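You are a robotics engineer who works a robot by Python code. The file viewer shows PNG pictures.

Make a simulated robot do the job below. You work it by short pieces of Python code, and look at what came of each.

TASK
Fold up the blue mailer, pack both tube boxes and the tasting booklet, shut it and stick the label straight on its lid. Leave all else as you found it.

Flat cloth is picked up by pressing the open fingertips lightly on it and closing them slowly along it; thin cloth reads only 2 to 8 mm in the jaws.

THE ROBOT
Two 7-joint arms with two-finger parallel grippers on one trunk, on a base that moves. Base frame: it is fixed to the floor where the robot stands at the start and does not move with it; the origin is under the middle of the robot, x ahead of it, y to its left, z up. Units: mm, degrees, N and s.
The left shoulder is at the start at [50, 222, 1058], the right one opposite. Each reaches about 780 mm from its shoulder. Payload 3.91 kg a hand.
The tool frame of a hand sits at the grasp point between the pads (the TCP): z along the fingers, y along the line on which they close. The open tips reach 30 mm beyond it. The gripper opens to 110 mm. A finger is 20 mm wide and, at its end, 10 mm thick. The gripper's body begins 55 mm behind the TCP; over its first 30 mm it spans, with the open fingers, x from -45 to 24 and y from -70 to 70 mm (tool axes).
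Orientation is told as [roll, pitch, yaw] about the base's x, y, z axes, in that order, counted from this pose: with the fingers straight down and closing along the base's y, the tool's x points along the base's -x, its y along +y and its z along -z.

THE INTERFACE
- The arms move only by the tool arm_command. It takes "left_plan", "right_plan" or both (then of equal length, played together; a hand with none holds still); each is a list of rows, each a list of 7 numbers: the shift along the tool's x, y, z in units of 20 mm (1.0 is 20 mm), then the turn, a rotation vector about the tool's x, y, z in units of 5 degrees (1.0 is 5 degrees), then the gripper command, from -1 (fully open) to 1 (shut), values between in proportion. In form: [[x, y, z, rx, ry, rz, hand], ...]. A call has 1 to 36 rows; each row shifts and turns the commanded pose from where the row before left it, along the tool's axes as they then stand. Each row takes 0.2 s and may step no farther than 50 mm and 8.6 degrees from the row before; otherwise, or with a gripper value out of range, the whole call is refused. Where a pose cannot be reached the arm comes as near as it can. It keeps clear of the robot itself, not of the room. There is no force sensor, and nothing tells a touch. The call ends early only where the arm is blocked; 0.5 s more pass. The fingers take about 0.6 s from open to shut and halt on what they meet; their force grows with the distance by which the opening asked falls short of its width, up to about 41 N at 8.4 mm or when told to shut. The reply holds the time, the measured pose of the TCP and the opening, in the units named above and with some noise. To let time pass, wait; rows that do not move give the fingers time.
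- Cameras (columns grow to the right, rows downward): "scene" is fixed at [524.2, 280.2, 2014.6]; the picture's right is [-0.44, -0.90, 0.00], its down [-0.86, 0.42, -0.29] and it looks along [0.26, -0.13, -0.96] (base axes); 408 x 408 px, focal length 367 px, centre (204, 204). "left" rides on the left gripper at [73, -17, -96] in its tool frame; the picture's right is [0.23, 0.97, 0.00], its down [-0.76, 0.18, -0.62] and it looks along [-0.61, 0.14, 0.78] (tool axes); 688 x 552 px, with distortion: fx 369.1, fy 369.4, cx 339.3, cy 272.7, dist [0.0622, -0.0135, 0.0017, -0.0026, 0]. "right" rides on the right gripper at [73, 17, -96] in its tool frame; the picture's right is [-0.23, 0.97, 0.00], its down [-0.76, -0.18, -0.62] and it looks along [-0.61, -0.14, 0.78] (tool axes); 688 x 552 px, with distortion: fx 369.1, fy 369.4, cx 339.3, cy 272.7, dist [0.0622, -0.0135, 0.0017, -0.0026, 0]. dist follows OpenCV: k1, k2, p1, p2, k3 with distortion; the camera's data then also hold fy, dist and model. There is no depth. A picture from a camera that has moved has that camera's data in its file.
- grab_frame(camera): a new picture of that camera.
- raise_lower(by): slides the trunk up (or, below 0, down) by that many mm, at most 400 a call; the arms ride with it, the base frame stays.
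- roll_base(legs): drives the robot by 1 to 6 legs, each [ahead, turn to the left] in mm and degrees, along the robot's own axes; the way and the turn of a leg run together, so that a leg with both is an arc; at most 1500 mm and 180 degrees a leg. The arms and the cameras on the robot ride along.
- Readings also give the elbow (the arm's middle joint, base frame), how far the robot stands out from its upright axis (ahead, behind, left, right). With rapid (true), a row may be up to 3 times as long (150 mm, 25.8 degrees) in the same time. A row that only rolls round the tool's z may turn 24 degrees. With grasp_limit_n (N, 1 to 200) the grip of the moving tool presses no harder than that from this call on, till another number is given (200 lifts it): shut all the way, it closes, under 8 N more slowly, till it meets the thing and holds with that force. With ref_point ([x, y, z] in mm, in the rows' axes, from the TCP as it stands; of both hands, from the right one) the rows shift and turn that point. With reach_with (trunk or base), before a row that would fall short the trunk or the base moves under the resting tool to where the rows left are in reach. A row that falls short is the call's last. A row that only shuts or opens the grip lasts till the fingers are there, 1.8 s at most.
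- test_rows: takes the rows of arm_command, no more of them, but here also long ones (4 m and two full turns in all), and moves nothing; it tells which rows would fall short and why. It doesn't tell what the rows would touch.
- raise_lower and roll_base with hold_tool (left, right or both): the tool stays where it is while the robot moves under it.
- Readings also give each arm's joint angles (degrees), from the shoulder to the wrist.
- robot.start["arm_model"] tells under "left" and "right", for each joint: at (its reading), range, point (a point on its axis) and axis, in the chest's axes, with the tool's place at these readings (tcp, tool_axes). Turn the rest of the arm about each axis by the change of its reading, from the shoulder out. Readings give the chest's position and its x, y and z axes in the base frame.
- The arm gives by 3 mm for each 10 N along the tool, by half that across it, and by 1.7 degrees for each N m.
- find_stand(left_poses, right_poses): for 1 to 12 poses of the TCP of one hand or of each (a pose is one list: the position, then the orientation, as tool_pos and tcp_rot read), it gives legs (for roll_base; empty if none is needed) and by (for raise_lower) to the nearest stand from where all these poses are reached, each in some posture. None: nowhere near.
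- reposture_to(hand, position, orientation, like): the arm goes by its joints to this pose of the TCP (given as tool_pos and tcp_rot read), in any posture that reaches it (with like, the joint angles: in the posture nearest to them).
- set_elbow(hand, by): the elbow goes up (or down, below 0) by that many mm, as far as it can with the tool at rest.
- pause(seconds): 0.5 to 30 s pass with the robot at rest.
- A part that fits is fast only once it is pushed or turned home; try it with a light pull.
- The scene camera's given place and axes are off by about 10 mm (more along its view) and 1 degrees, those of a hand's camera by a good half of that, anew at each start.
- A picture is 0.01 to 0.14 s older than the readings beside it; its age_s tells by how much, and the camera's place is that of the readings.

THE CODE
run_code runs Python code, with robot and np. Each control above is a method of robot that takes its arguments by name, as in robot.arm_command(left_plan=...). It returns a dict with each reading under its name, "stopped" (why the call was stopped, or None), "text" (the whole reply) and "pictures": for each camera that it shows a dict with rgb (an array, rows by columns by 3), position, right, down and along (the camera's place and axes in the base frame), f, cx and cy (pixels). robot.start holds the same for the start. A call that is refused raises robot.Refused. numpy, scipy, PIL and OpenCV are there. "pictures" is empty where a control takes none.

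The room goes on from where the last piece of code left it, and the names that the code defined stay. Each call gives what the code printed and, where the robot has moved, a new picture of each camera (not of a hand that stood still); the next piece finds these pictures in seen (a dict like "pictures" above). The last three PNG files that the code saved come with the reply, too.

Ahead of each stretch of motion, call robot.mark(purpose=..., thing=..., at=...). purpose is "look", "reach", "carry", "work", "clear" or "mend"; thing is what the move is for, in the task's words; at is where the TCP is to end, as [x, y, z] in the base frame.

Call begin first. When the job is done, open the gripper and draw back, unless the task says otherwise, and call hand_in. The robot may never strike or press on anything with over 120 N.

Request:
begin()

```text
The code runs in /workdir/runs/start0.
t: 0.0
left_tool_pos: [349.1, 401.8, 917.2]
left_tcp_rot: [-0.2, 0.0, 0.1]
left_grip_width: 109.8
left_joint angles: [77.9, 86.1, -67.6, 114.0, -86.4, 99.7, -151.9]
left_elbow: [88.4, 518.5, 1055.5]
right_tool_pos: [396.8, -315.2, 928.4]
right_tcp_rot: [0.1, 0.0, 0.0]
right_grip_width: 109.8
right_joint angles: [-31.6, 126.6, 26.6, 110.9, 116.3, -70.6, 34.7]
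right_elbow: [162.5, -456.2, 1205.9]
trunk travel left (down, up): [-300.0, 182.0]
robot x, y, heading: [1.0, 1.5, 0.2]
stands out: [445.0, 293.0, 579.0, 530.0]
chest position: [0.8, 0.3, 1058.7]
chest axes: [[1.0, 0.0, 0.0], [0.0, 1.0, 0.0], [0.0, 0.0, 1.0]]
at 0 s; pictures: scene, right, left
```

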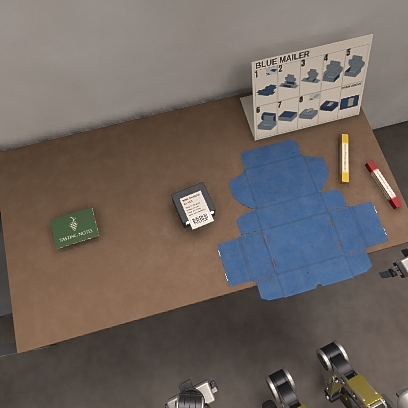

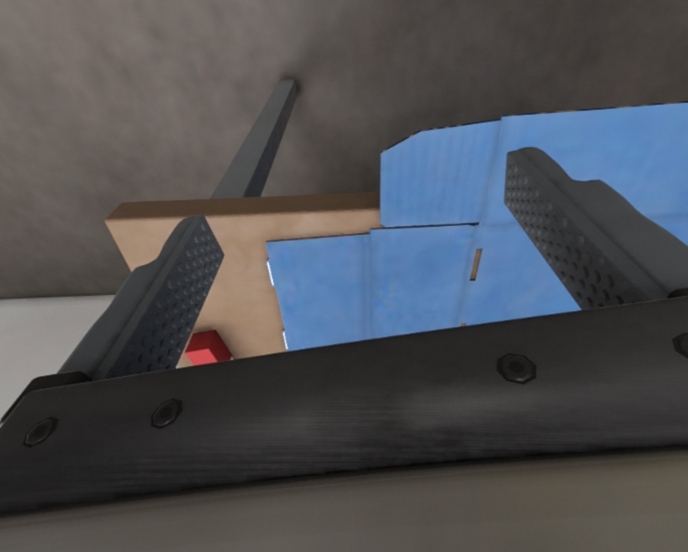

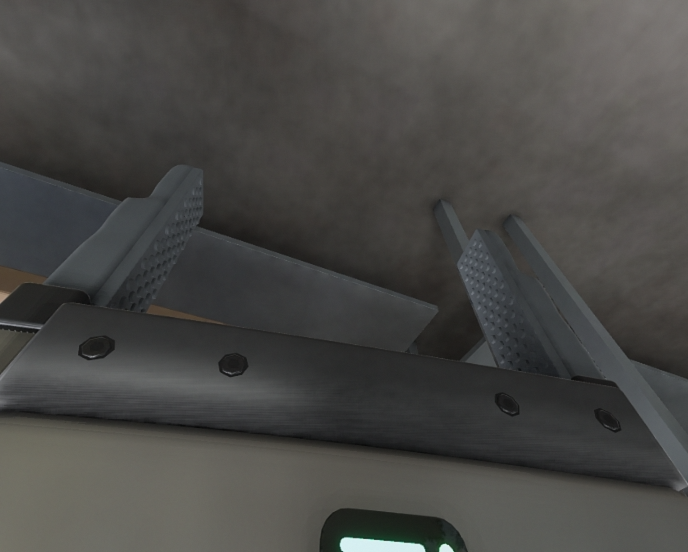

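```python
import numpy as np, cv2
from PIL import Image
print(robot.start.keys())
for k,v in robot.start.items():
    if k not in('pictures',): print(k, v)
P=robot.start['pictures']
for c in P:
    print(c,{k:v for k,v in P[c].items() if k!='rgb'})
im=Image.fromarray(P['scene']['rgb'])
im.resize((1428,1428),Image.LANCZOS).save('s.png')
im.crop((235,25,385,150)).resize((1500,1250),Image.LANCZOS).save('card.png')
im.crop((205,125,408,310)).resize((1421,1295),Image.LANCZOS).save('blank.png')
```

```text
dict_keys(['stopped', 'text', 't', 'left_tool_pos', 'left_tcp_rot', 'left_grip_width', 'left_joint angles', 'left_elbow', 'right_tool_pos', 'right_tcp_rot', 'right_grip_width', 'right_joint angles', 'right_elbow', 'trunk travel left (down, up)', 'robot x, y, heading', 'stands out', 'chest position', 'chest axes', 'pictures', 'arm_model'])
stopped None
text t: 0.0
left_tool_pos: [349.1, 401.8, 917.2]
left_tcp_rot: [-0.2, 0.0, 0.1]
left_grip_width: 109.8
left_joint angles: [77.9, 86.1, -67.6, 114.0, -86.4, 99.7, -151.9]
left_elbow: [88.4, 518.5, 1055.5]
right_tool_pos: [396.8, -315.2, 928.4]
right_tcp_rot: [0.1, 0.0, 0.0]
right_grip_width: 109.8
right_joint angles: [-31.6, 126.6, 26.6, 110.9, 116.3, -70.6, 34.7]
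right_elbow: [162.5, -456.2, 1205.9]
trunk travel left (down, up): [-300.0, 182.0]
robot x, y, heading: [1.0, 1.5, 0.2]
stands out: [445.0, 293.0, 579.0, 530.0]
chest position: [0.8, 0.3, 1058.7]
chest axes: [[1.0, 0.0, 0.0], [0.0, 1.0, 0.0], [0.0, 0.0, 1.0]]
t 0.0
left_tool_pos [349.1, 401.8, 917.2]
left_tcp_rot [-0.2, 0.0, 0.1]
left_grip_width 109.8
left_joint angles [77.9, 86.1, -67.6, 114.0, -86.4, 99.7, -151.9]
left_elbow [88.4, 518.5, 1055.5]
right_tool_pos [396.8, -315.2, 928.4]
right_tcp_rot [0.1, 0.0, 0.0]
right_grip_width 109.8
right_joint angles [-31.6, 126.6, 26.6, 110.9, 116.3, -70.6, 34.7]
right_elbow [162.5, -456.2, 1205.9]
trunk travel left (down, up) [-300.0, 182.0]
robot x, y, heading [1.0, 1.5, 0.2]
stands out [445.0, 293.0, 579.0, 530.0]
chest position [0.8, 0.3, 1058.7]
chest axes [[1.0, 0.0, 0.0], [0.0, 1.0, 0.0], [0.0, 0.0, 1.0]]
arm_model {'left': {'at': [77.87, 86.15, -67.57, 114.0, -86.43, 99.68, -151.93], 'range': [[-66.0, 170.0], [-23.0, 147.0], [-147.0, 147.0], [2.0, 144.0], [-164.0, 164.0], [-115.0, 115.0], [-172.0, 172.0]], 'point': [[50.0, 157.8, 0.0], [50.0, 222.2, 0.0], [55.9, 311.3, -1.3], [89.2, 517.9, -0.6], [178.6, 493.0, 16.2], [349.0, 402.4, 49.4], [349.0, 402.3, -5.6]], 'axis': [[0.0, -1.0, 0.0], [0.2101, 0.0, 0.9777], [-0.0657, -0.9977, 0.0141], [0.178, -0.0256, -0.9837], [-0.8702, 0.4625, -0.1695], [0.4695, 0.8829, -0.0014], [-0.0006, 0.0019, 1.0]], 'slides': [False, False, False, False, False, False, False], 'tcp': [349.1, 402.1, -140.6], 'tool_axes': [[-1.0, -0.0012, -0.0006], [-0.0012, 1.0, -0.0019], [0.0006, -0.0019, -1.0]]}, 'right': {'at': [-31.58, 126.63, 26.63, 110.94, 116.27, -70.56, 34.66], 'range': [[-66.0, 170.0], [-23.0, 147.0], [-147.0, 147.0], [2.0, 144.0], [-164.0, 164.0], [-115.0, 115.0], [-172.0, 172.0]], 'point':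 [[50.0, -157.8, 0.0], [50.0, -222.2, 0.0], [77.9, -293.9, 45.4], [162.0, -455.7, 148.0], [246.1, -419.4, 125.7], [397.9, -314.3, 60.6], [397.9, -314.3, 5.6]], 'axis': [[0.0, -1.0, 0.0], [-0.852, 0.0, 0.5236], [0.3124, -0.8025, 0.5083], [-0.0061, 0.5333, 0.8459], [0.7755, 0.5365, -0.3327], [0.5688, -0.8225, -0.0005], [-0.0001, 0.0006, -1.0]], 'slides': [False, False, False, False, False, False, False], 'tcp': [397.9, -314.2, -129.4], 'tool_axes': [[-1.0, 0.0, 0.0001], [0.0, 1.0, 0.0006], [-0.0001, 0.0006, -1.0]]}}
scene {'position': array([ 524.2,  280.2, 2014.6]), 'right': array([-0.4365, -0.8997,  0.    ]), 'down': array([-0.8598,  0.4172, -0.2944]), 'along': array([ 0.2649, -0.1285, -0.9557]), 'f': 366.9, 'cx': 204.0, 'cy': 204.0, 'age_s': 0.045}
right {'position': array([ 324.9, -297.7, 1024.4]), 'right': array([0.2253, 0.9742, 0.0022]), 'down': array([ 0.7616, -0.1775,  0.6233]), 'along': array([ 0.6077, -0.1387, -0.7819]), 'f': 369.1, 'cx': 339.3, 'cy': 272.7, 'fy': 369.4, 'dist': array([ 0.0622, -0.0135,  0.0017, -0.0026,  0.    ]), 'model': 'radial', 'age_s': 0.031}
left {'position': array([ 275.7,  385. , 1012.2]), 'right': array([-0.2295,  0.9733, -0.0029]), 'down': array([0.7603, 0.1811, 0.6238]), 'along': array([ 0.6077,  0.141 , -0.7816]), 'f': 369.1, 'cx': 339.3, 'cy': 272.7, 'fy': 369.4, 'dist': array([ 0.0622, -0.0135,  0.0017, -0.0026,  0.    ]), 'model': 'radial', 'age_s': 0.031}
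at 0 s; pictures: s.png, card.png, blank.png
```

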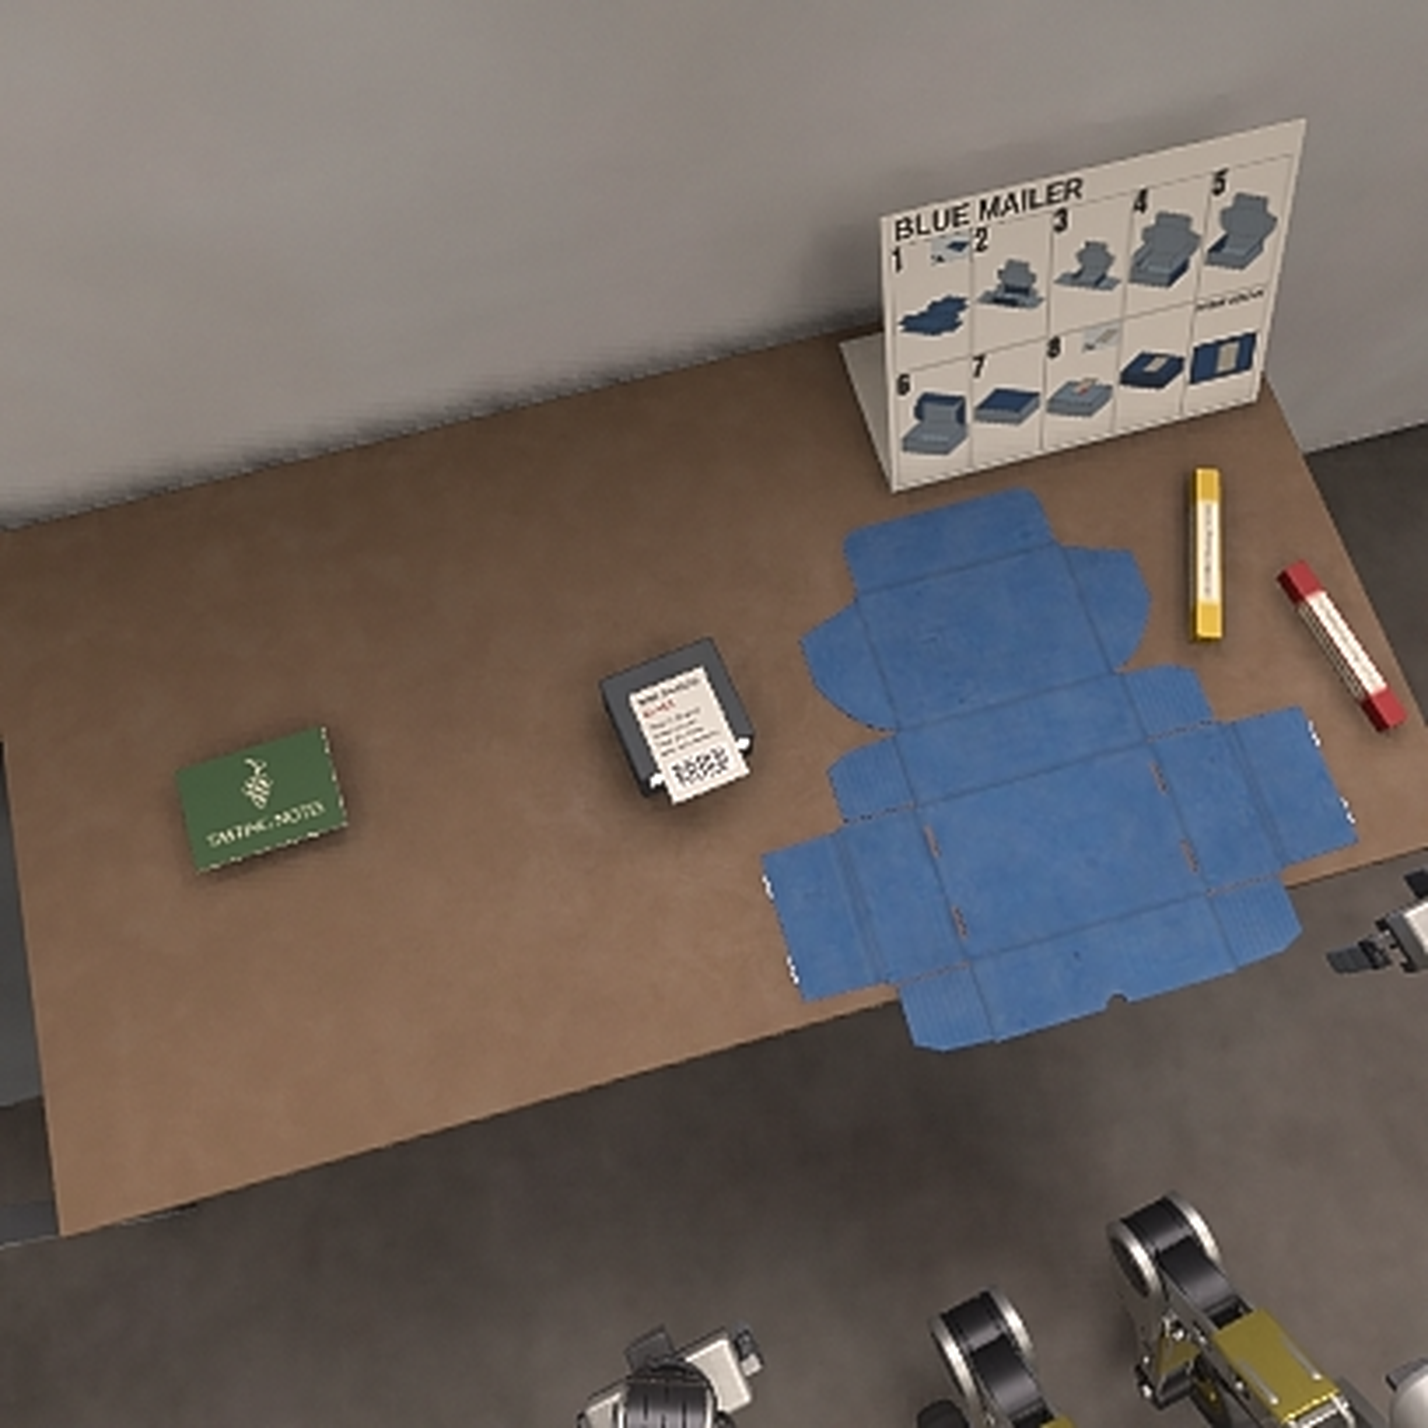

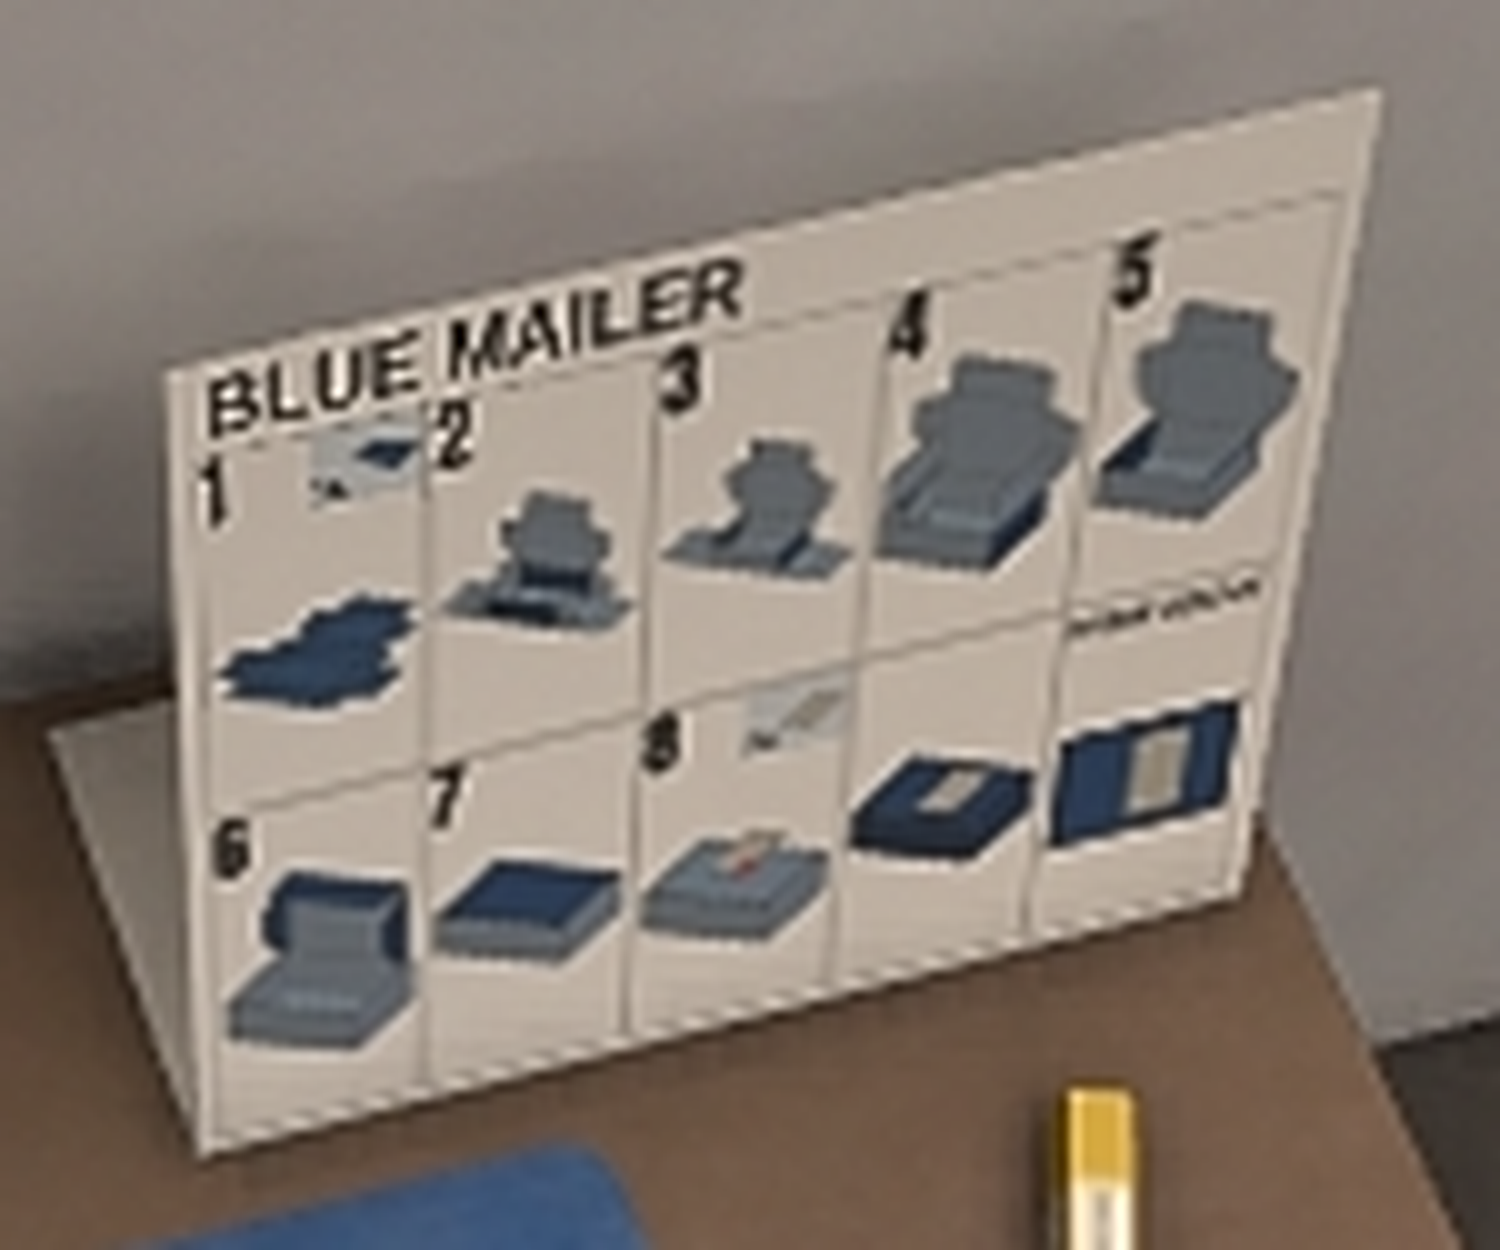

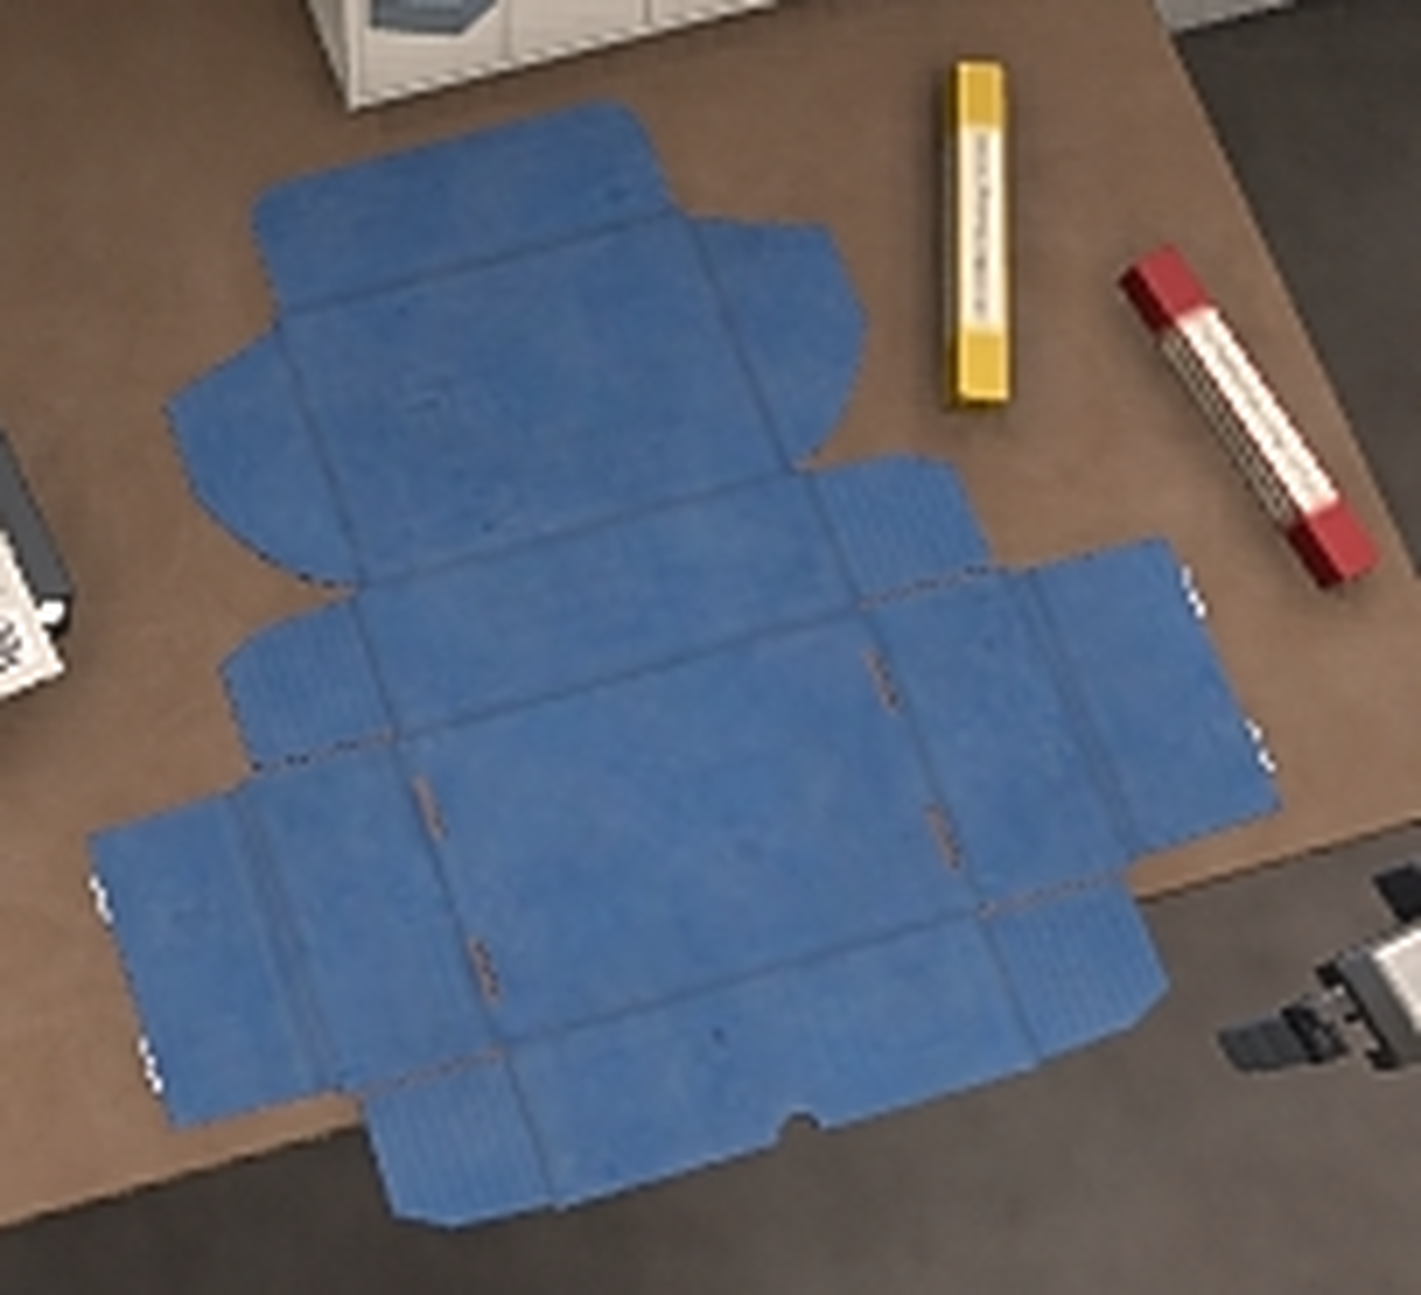

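```python
from scipy.spatial.transform import Rotation as Rot
def camK(c):
    return np.array([[c['f'],0,c['cx']],[0,c.get('fy',c['f']),c['cy']],[0,0,1.]])
def camD(c): return np.array(c.get('dist',np.zeros(5)),float)
def camR(c): return np.array([c['right'],c['down'],c['along']],float)  # base->cam
def ray(c,u,v):
    p=cv2.undistortPoints(np.array([[[u,v]]],float),camK(c),camD(c))[0,0]
    d=camR(c).T@np.array([p[0],p[1],1.]); return np.array(c['position'],float),d/np.linalg.norm(d)
def hit(c,u,v,z):
    o,d=ray(c,u,v); return o+d*(z-o[2])/d[2]
def proj(c,X):
    X=np.atleast_2d(np.array(X,float))
    Xc=(X-np.array(c['position']))@camR(c).T
    x=Xc[:,0]/Xc[:,2];y=Xc[:,1]/Xc[:,2];D=camD(c);r2=x*x+y*y
    k=1+D[0]*r2+D[1]*r2*r2
    xd=x*k+2*D[2]*x*y+D[3]*(r2+2*x*x); yd=y*k+D[2]*(r2+2*y*y)+2*D[3]*x*y
    K=camK(c); out=np.c_[K[0,0]*xd+K[0,2],K[1,1]*yd+K[1,2]]
    out[(Xc[:,2]<=0)|(r2>3)]=-1e4
    return out
def tri(*obs):
    A=np.zeros((3,3));b=np.zeros(3)
    rs=[ray(*o) for o in obs]
    for o,d in rs:
        M=np.eye(3)-np.outer(d,d);A+=M;b+=M@o
    X=np.linalg.solve(A,b)
    return X,[np.linalg.norm(np.cross(X-o,d)) for o,d in rs]
def ortho(c,z,x0,x1,y0,y1,s=2,grid=50,rgb=None):
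    xs=np.arange(x1,x0,-1/s);ys=np.arange(y1,y0,-1/s)
    Y,X=np.meshgrid(ys,xs)
    uv=proj(c,np.c_[X.ravel(),Y.ravel(),np.full(X.size,z)]).astype(np.float32)
    img=cv2.remap(c['rgb'] if rgb is None else rgb,uv[:,0].reshape(X.shape),uv[:,1].reshape(X.shape),cv2.INTER_CUBIC)
    img=np.ascontiguousarray(img)
    if grid:
        for x in np.arange(np.ceil(x0/grid)*grid,x1,grid):
            r=int((x1-x)*s); cv2.line(img,(0,r),(12,r),(255,255,0),1); cv2.putText(img,str(int(x)),(14,r+4),0,0.45,(255,255,0),1)
            for y in np.arange(np.ceil(y0/grid)*grid,y1,grid):
                q=int((y1-y)*s); cv2.drawMarker(img,(q,r),(255,255,0),0,5,1)
        for y in np.arange(np.ceil(y0/grid)*grid,y1,grid):
            q=int((y1-y)*s); cv2.putText(img,str(int(y)),(q-15,14),0,0.45,(255,255,0),1)
    return img
def save(img,n): Image.fromarray(np.asarray(img).astype(np.uint8)).save(n)
fr=[robot.grab_frame(camera='scene') for i in range(10)]
print(fr[0].keys())
S0=dict(fr[0]['pictures']['scene']); S0['rgb']=np.mean([f['pictures']['scene']['rgb'] for f in fr],0).astype(np.uint8)
R0=P['right']
def sb(x,y): return (205+(x+.5)/7-.5,125+(y+.5)/7-.5)
for a,b in [((1281,805),(266,241)),((1168,987),(381,152)),((980,912),(478,225)),((945,838),(476,264))]:
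    print(tri((S0,*sb(*a)),(R0,*b)))
save(cv2.resize(R0['rgb'][60:400,180:688],None,fx=3,fy=3,interpolation=cv2.INTER_CUBIC),'r.png')
```

```text
dict_keys(['stopped', 'text', 'taken', 'pictures'])
(array([ 477.04671927, -396.3537278 ,  771.49639169]), [np.float64(2.8797056472809284), np.float64(2.8797056472810345)])
(array([ 424.64244399, -293.32171544,  778.44068943]), [np.float64(4.277909691529863), np.float64(4.277909691529896)])
(array([ 495.03739007, -230.3380225 ,  782.51217517]), [np.float64(3.80902077512912), np.float64(3.809020775128988)])
(array([ 532.6989171 , -232.88468261,  783.57245667]), [np.float64(4.836124163294917), np.float64(4.836124163295019)])
at 0 s; pictures: r.png
```

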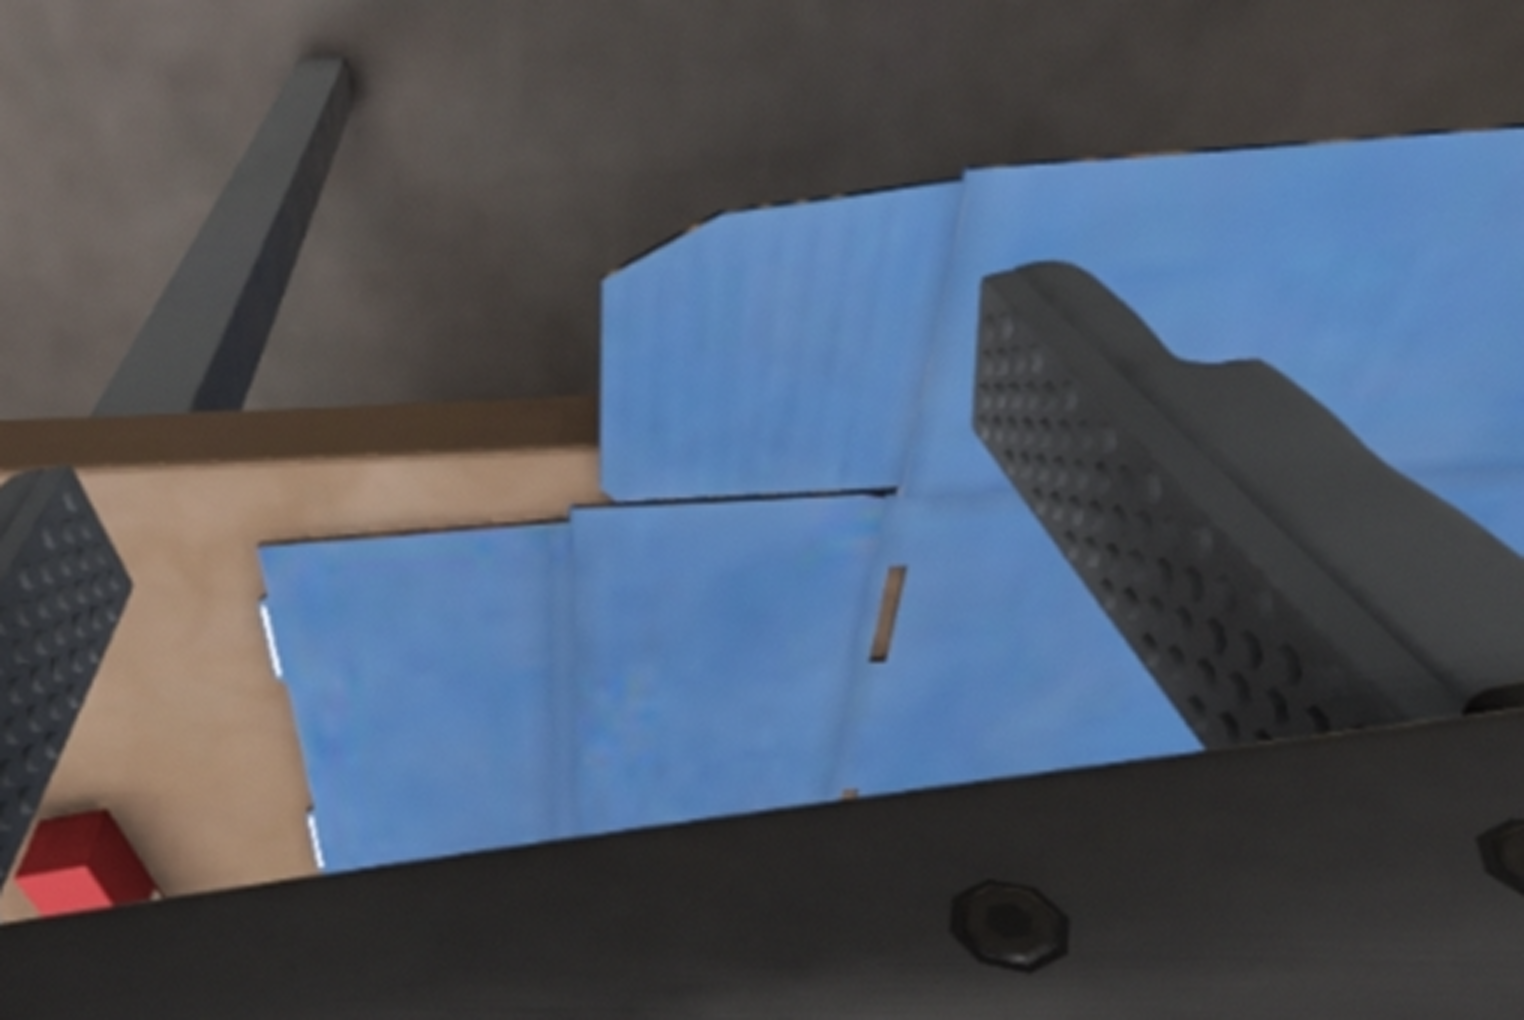

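```python
save(ortho(S0,778,300,1300,-600,1200,s=0.9,grid=100),'o1.png')
save(ortho(S0,778,380,1100,-520,280,s=2),'o2.png')
save(ortho(R0,778,380,700,-520,-50,s=3),'o3.png')
```

```text
at 0 s; pictures: o1.png, o2.png, o3.png
```

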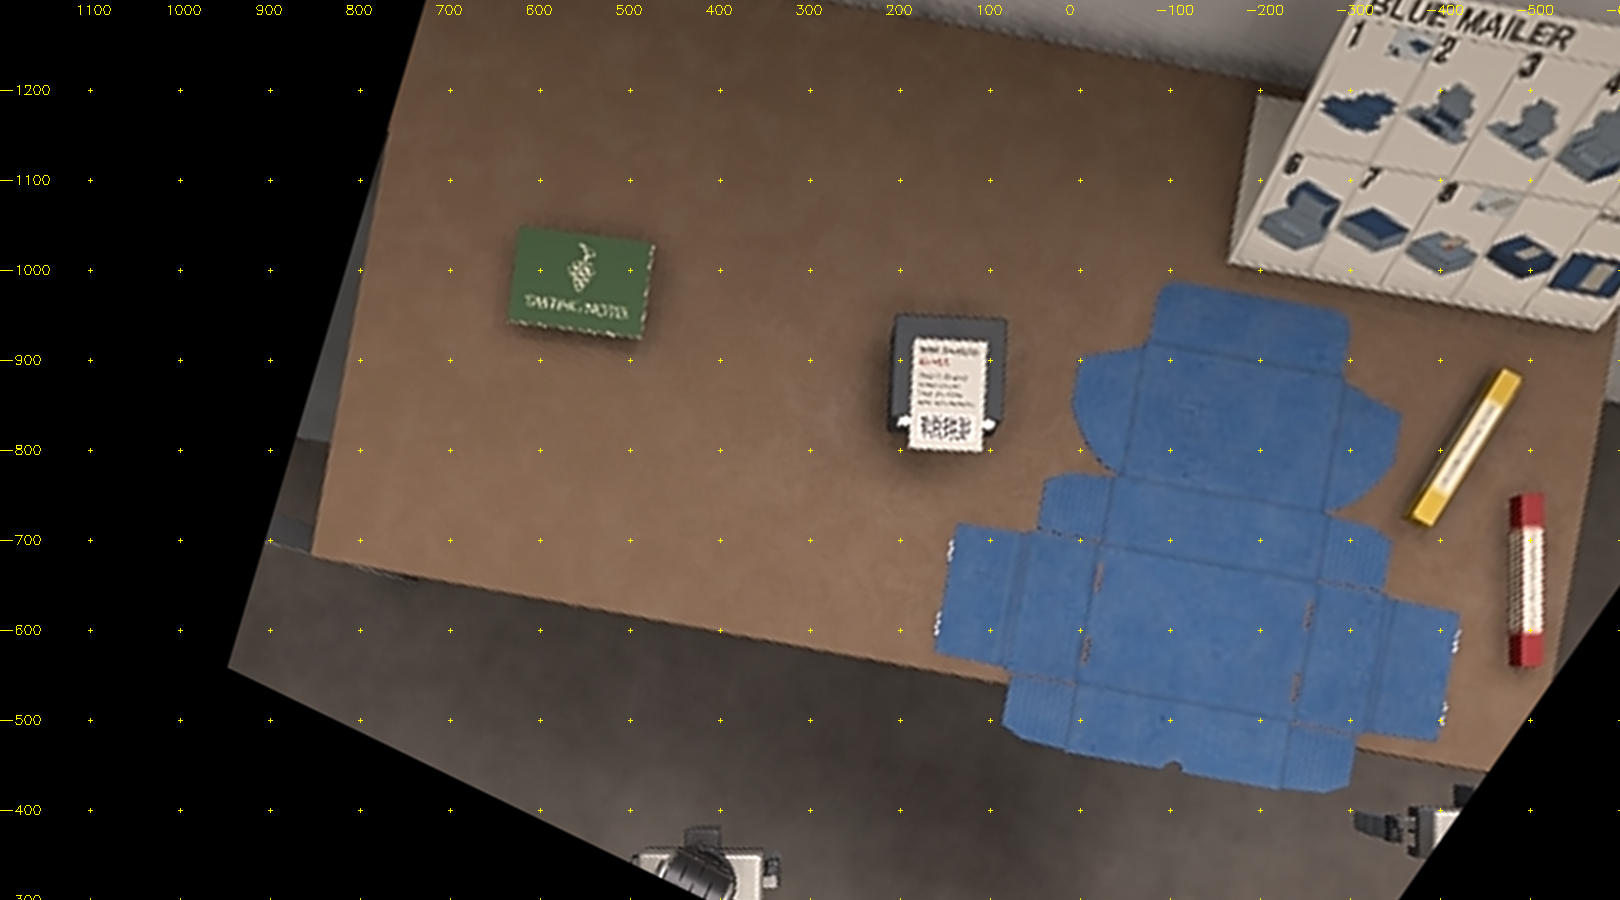

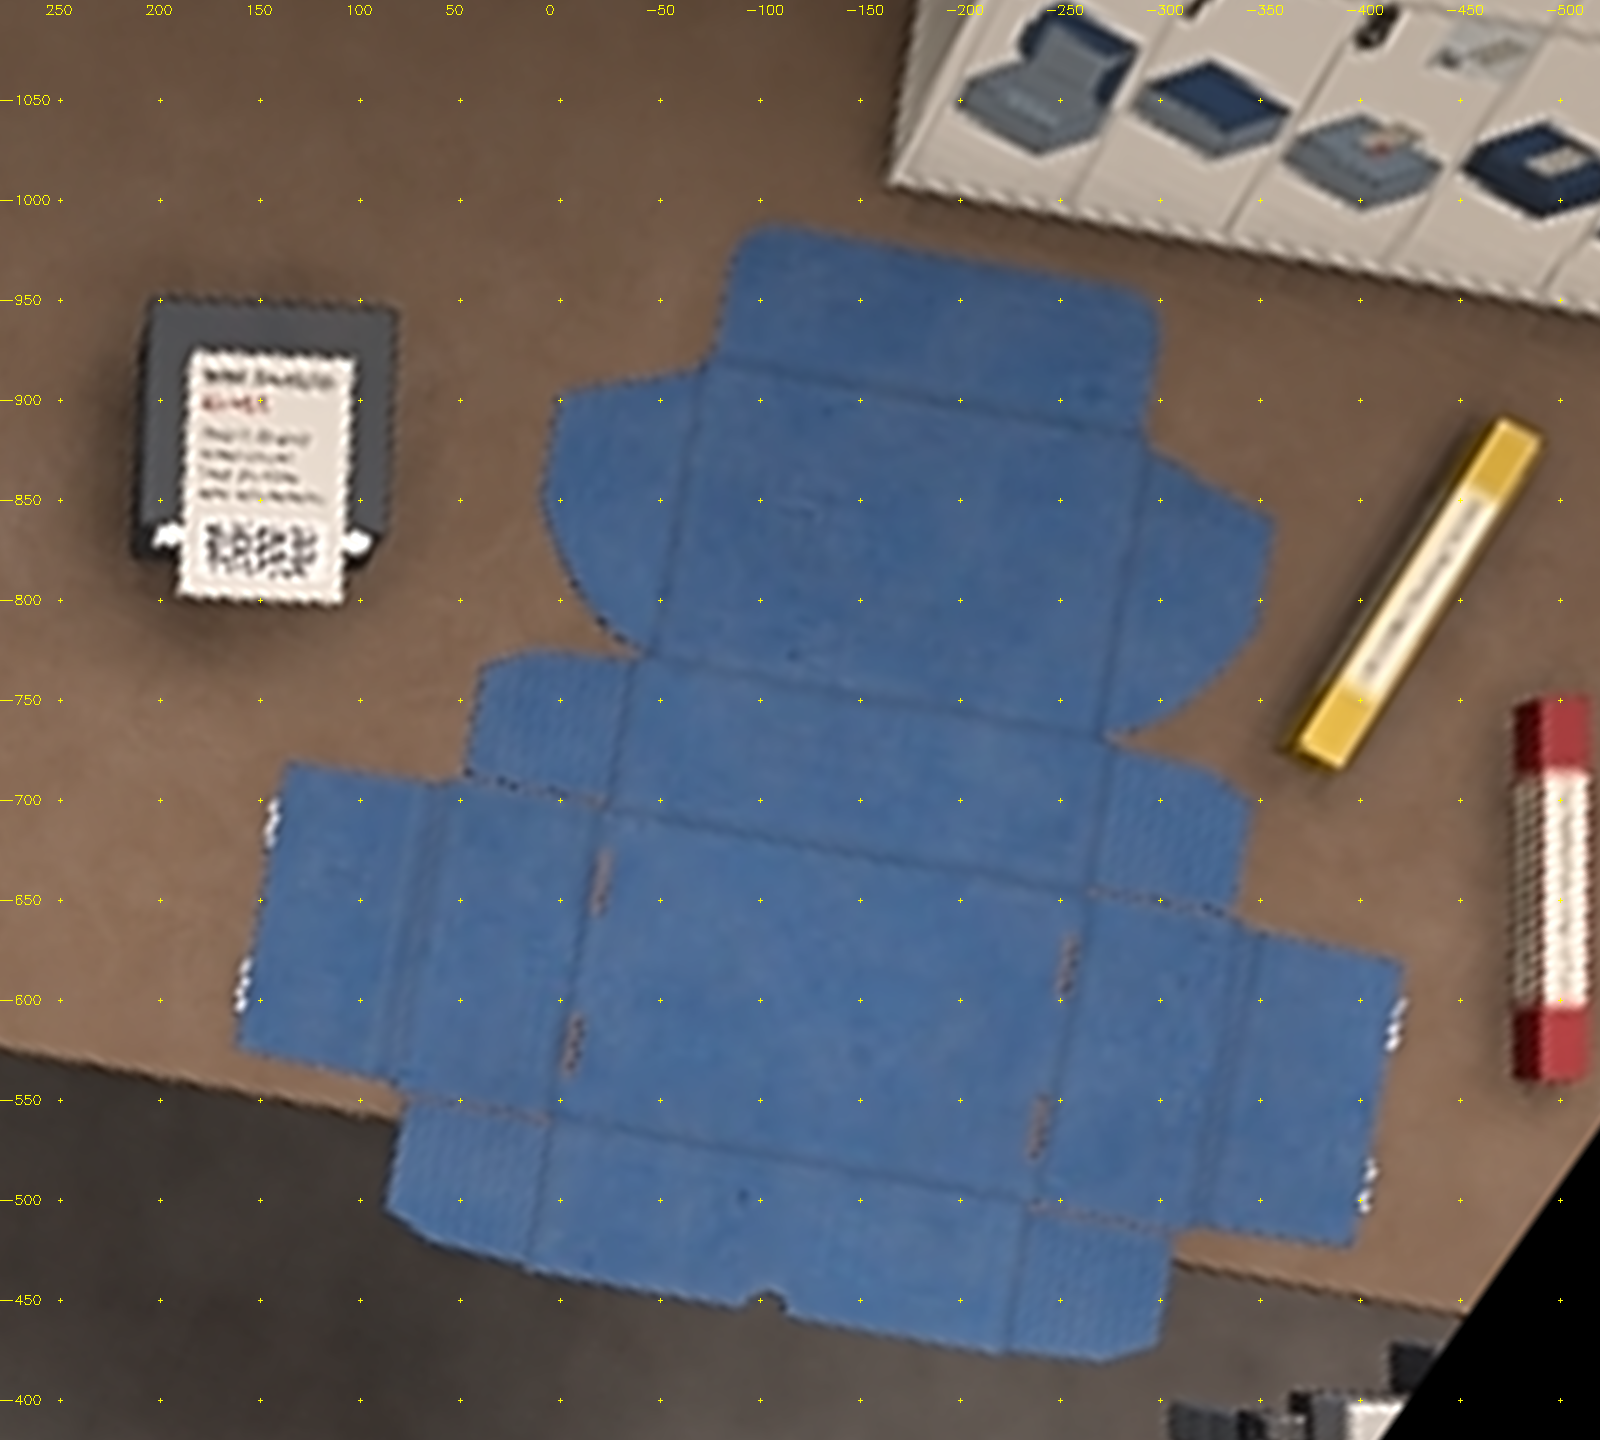

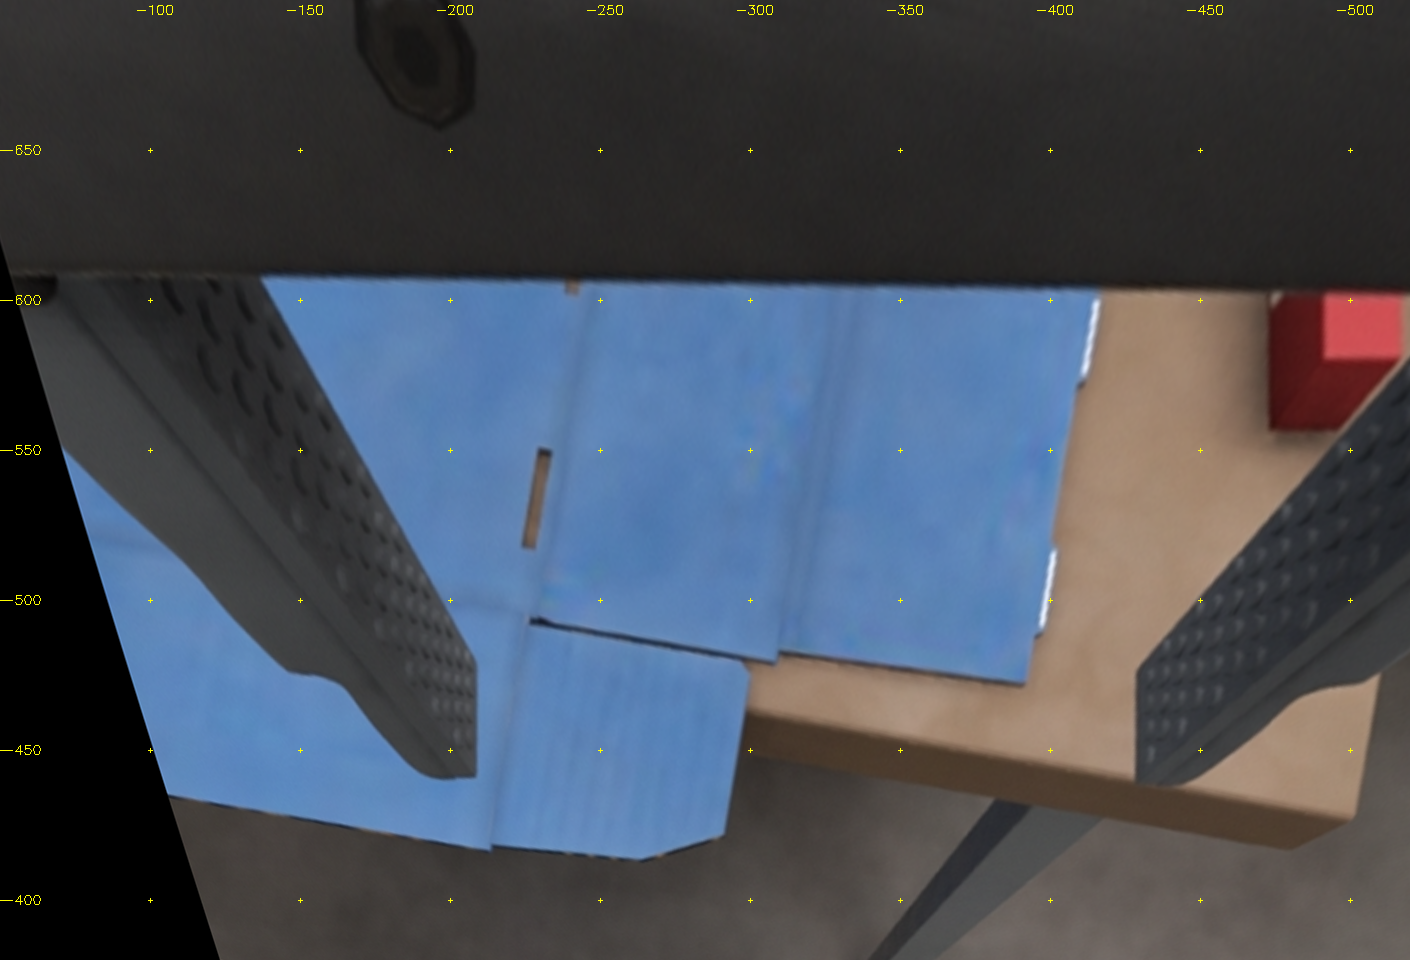

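```python
AM=robot.start['arm_model']
Rz0=np.diag([-1.,1,-1])
def rpy2R(r): return Rot.from_euler('xyz',r,degrees=True).as_matrix()@Rz0
def R2rpy(R): return Rot.from_matrix(R@Rz0).as_euler('xyz',degrees=True)
def rv(axis,deg):
    a=np.array(axis,float); return Rot.from_rotvec(a/np.linalg.norm(a)*np.radians(deg)).as_matrix()
def _rod(a,t):
    K=np.array([[0,-a[2],a[1]],[a[2],0,-a[0]],[-a[1],a[0],0]]); return np.eye(3)+np.sin(t)*K+(1-np.cos(t))*K@K
ARM={}
for h in AM:
    m=AM[h]; ax=np.array(m['axis']);ax/=np.linalg.norm(ax,axis=1)[:,None]
    T=np.array(m['tool_axes']).T; U,_,Vt=np.linalg.svd(T)
    ARM[h]=dict(q0=np.array(m['at']),ax=ax,pt=np.array(m['point']),tcp=np.array(m['tcp']),T=U@Vt,rng=np.array(m['range']))
def fk(h,q,full=False):
    m=ARM[h];R=np.eye(3);t=np.zeros(3);pts=[];axs=[]
    for i in range(7):
        pts.append(R@m['pt'][i]+t);axs.append(R@m['ax'][i])
        Ri=_rod(m['ax'][i],np.radians(q[i]-m['q0'][i]))
        t=t+R@(m['pt'][i]-Ri@m['pt'][i]);R=R@Ri
    p=R@m['tcp']+t;Rt=R@m['T']
    return (p,Rt,np.array(pts),np.array(axs)) if full else (p,Rt)
for h in ARM:
    pt=ARM[h]['pt'];print(h,np.linalg.norm(pt[3]-pt[1]),np.linalg.norm(pt[5]-pt[3]),np.linalg.norm(ARM[h]['tcp']-pt[5]))
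# finger profile from right camera: plane x_tool=+10
Rt=rpy2R(robot.start['right_tcp_rot']);pt=np.array(robot.start['right_tool_pos'])
def tool_hit(c,u,v,Rt,pt,axis,val):
    o,d=ray(c,u,v);o=Rt.T@(o-pt);d=Rt.T@d
    return o+d*(val-o[axis])/d[axis]
def rz(x,y): return (180+(x+.5)/3-.5,60+(y+.5)/3-.5)
for nm,uv in dict(padtipnear=rz(982,278),tip2=rz(1050,262),o1=rz(1090,272),o2=rz(1175,357),o3=rz(1255,360),o4=rz(1380,460),o5=rz(1520,555),padb=rz(1400,715)).items():
    print(nm,tool_hit(R0,*uv,Rt,pt,0,10).round(1))
print('far',tool_hit(R0,*rz(975,428),Rt,pt,0,-10).round(1),tool_hit(R0,*rz(131,585),Rt,pt,0,-10).round(1),tool_hit(R0,*rz(73,468),Rt,pt,0,10).round(1))
save(cv2.resize(R0['rgb'][130:400,470:688],None,fx=4,fy=4,interpolation=cv2.INTER_CUBIC),'f1.png')
save(cv2.resize(P['left']['rgb'][140:400,0:260],None,fx=4,fy=4,interpolation=cv2.INTER_CUBIC),'f2.png')
save(cv2.resize(R0['rgb'][200:370,240:500],None,fx=6,fy=6,interpolation=cv2.INTER_CUBIC),'f3.png')
```

```text
left 298.28759612159536 288.68025564627726 190.00026315771248
right 298.2788125227804 288.5853946408237 190.00002631578766
padtipnear [10.  64.9 35.1]
tip2 [10.  72.5 35.3]
o1 [10.  75.  30.5]
o2 [10.  73.9  8.3]
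o3 [10.  79.2  4.8]
o4 [ 10.   78.9 -14.2]
o5 [ 10.   79.8 -28.2]
padb [ 10.   64.6 -41.4]
far [-10.   65.   34.6] [-10.  -53.5  36.9] [ 10.  -52.8  36.6]
at 0 s; pictures: f1.png, f2.png, f3.png
```

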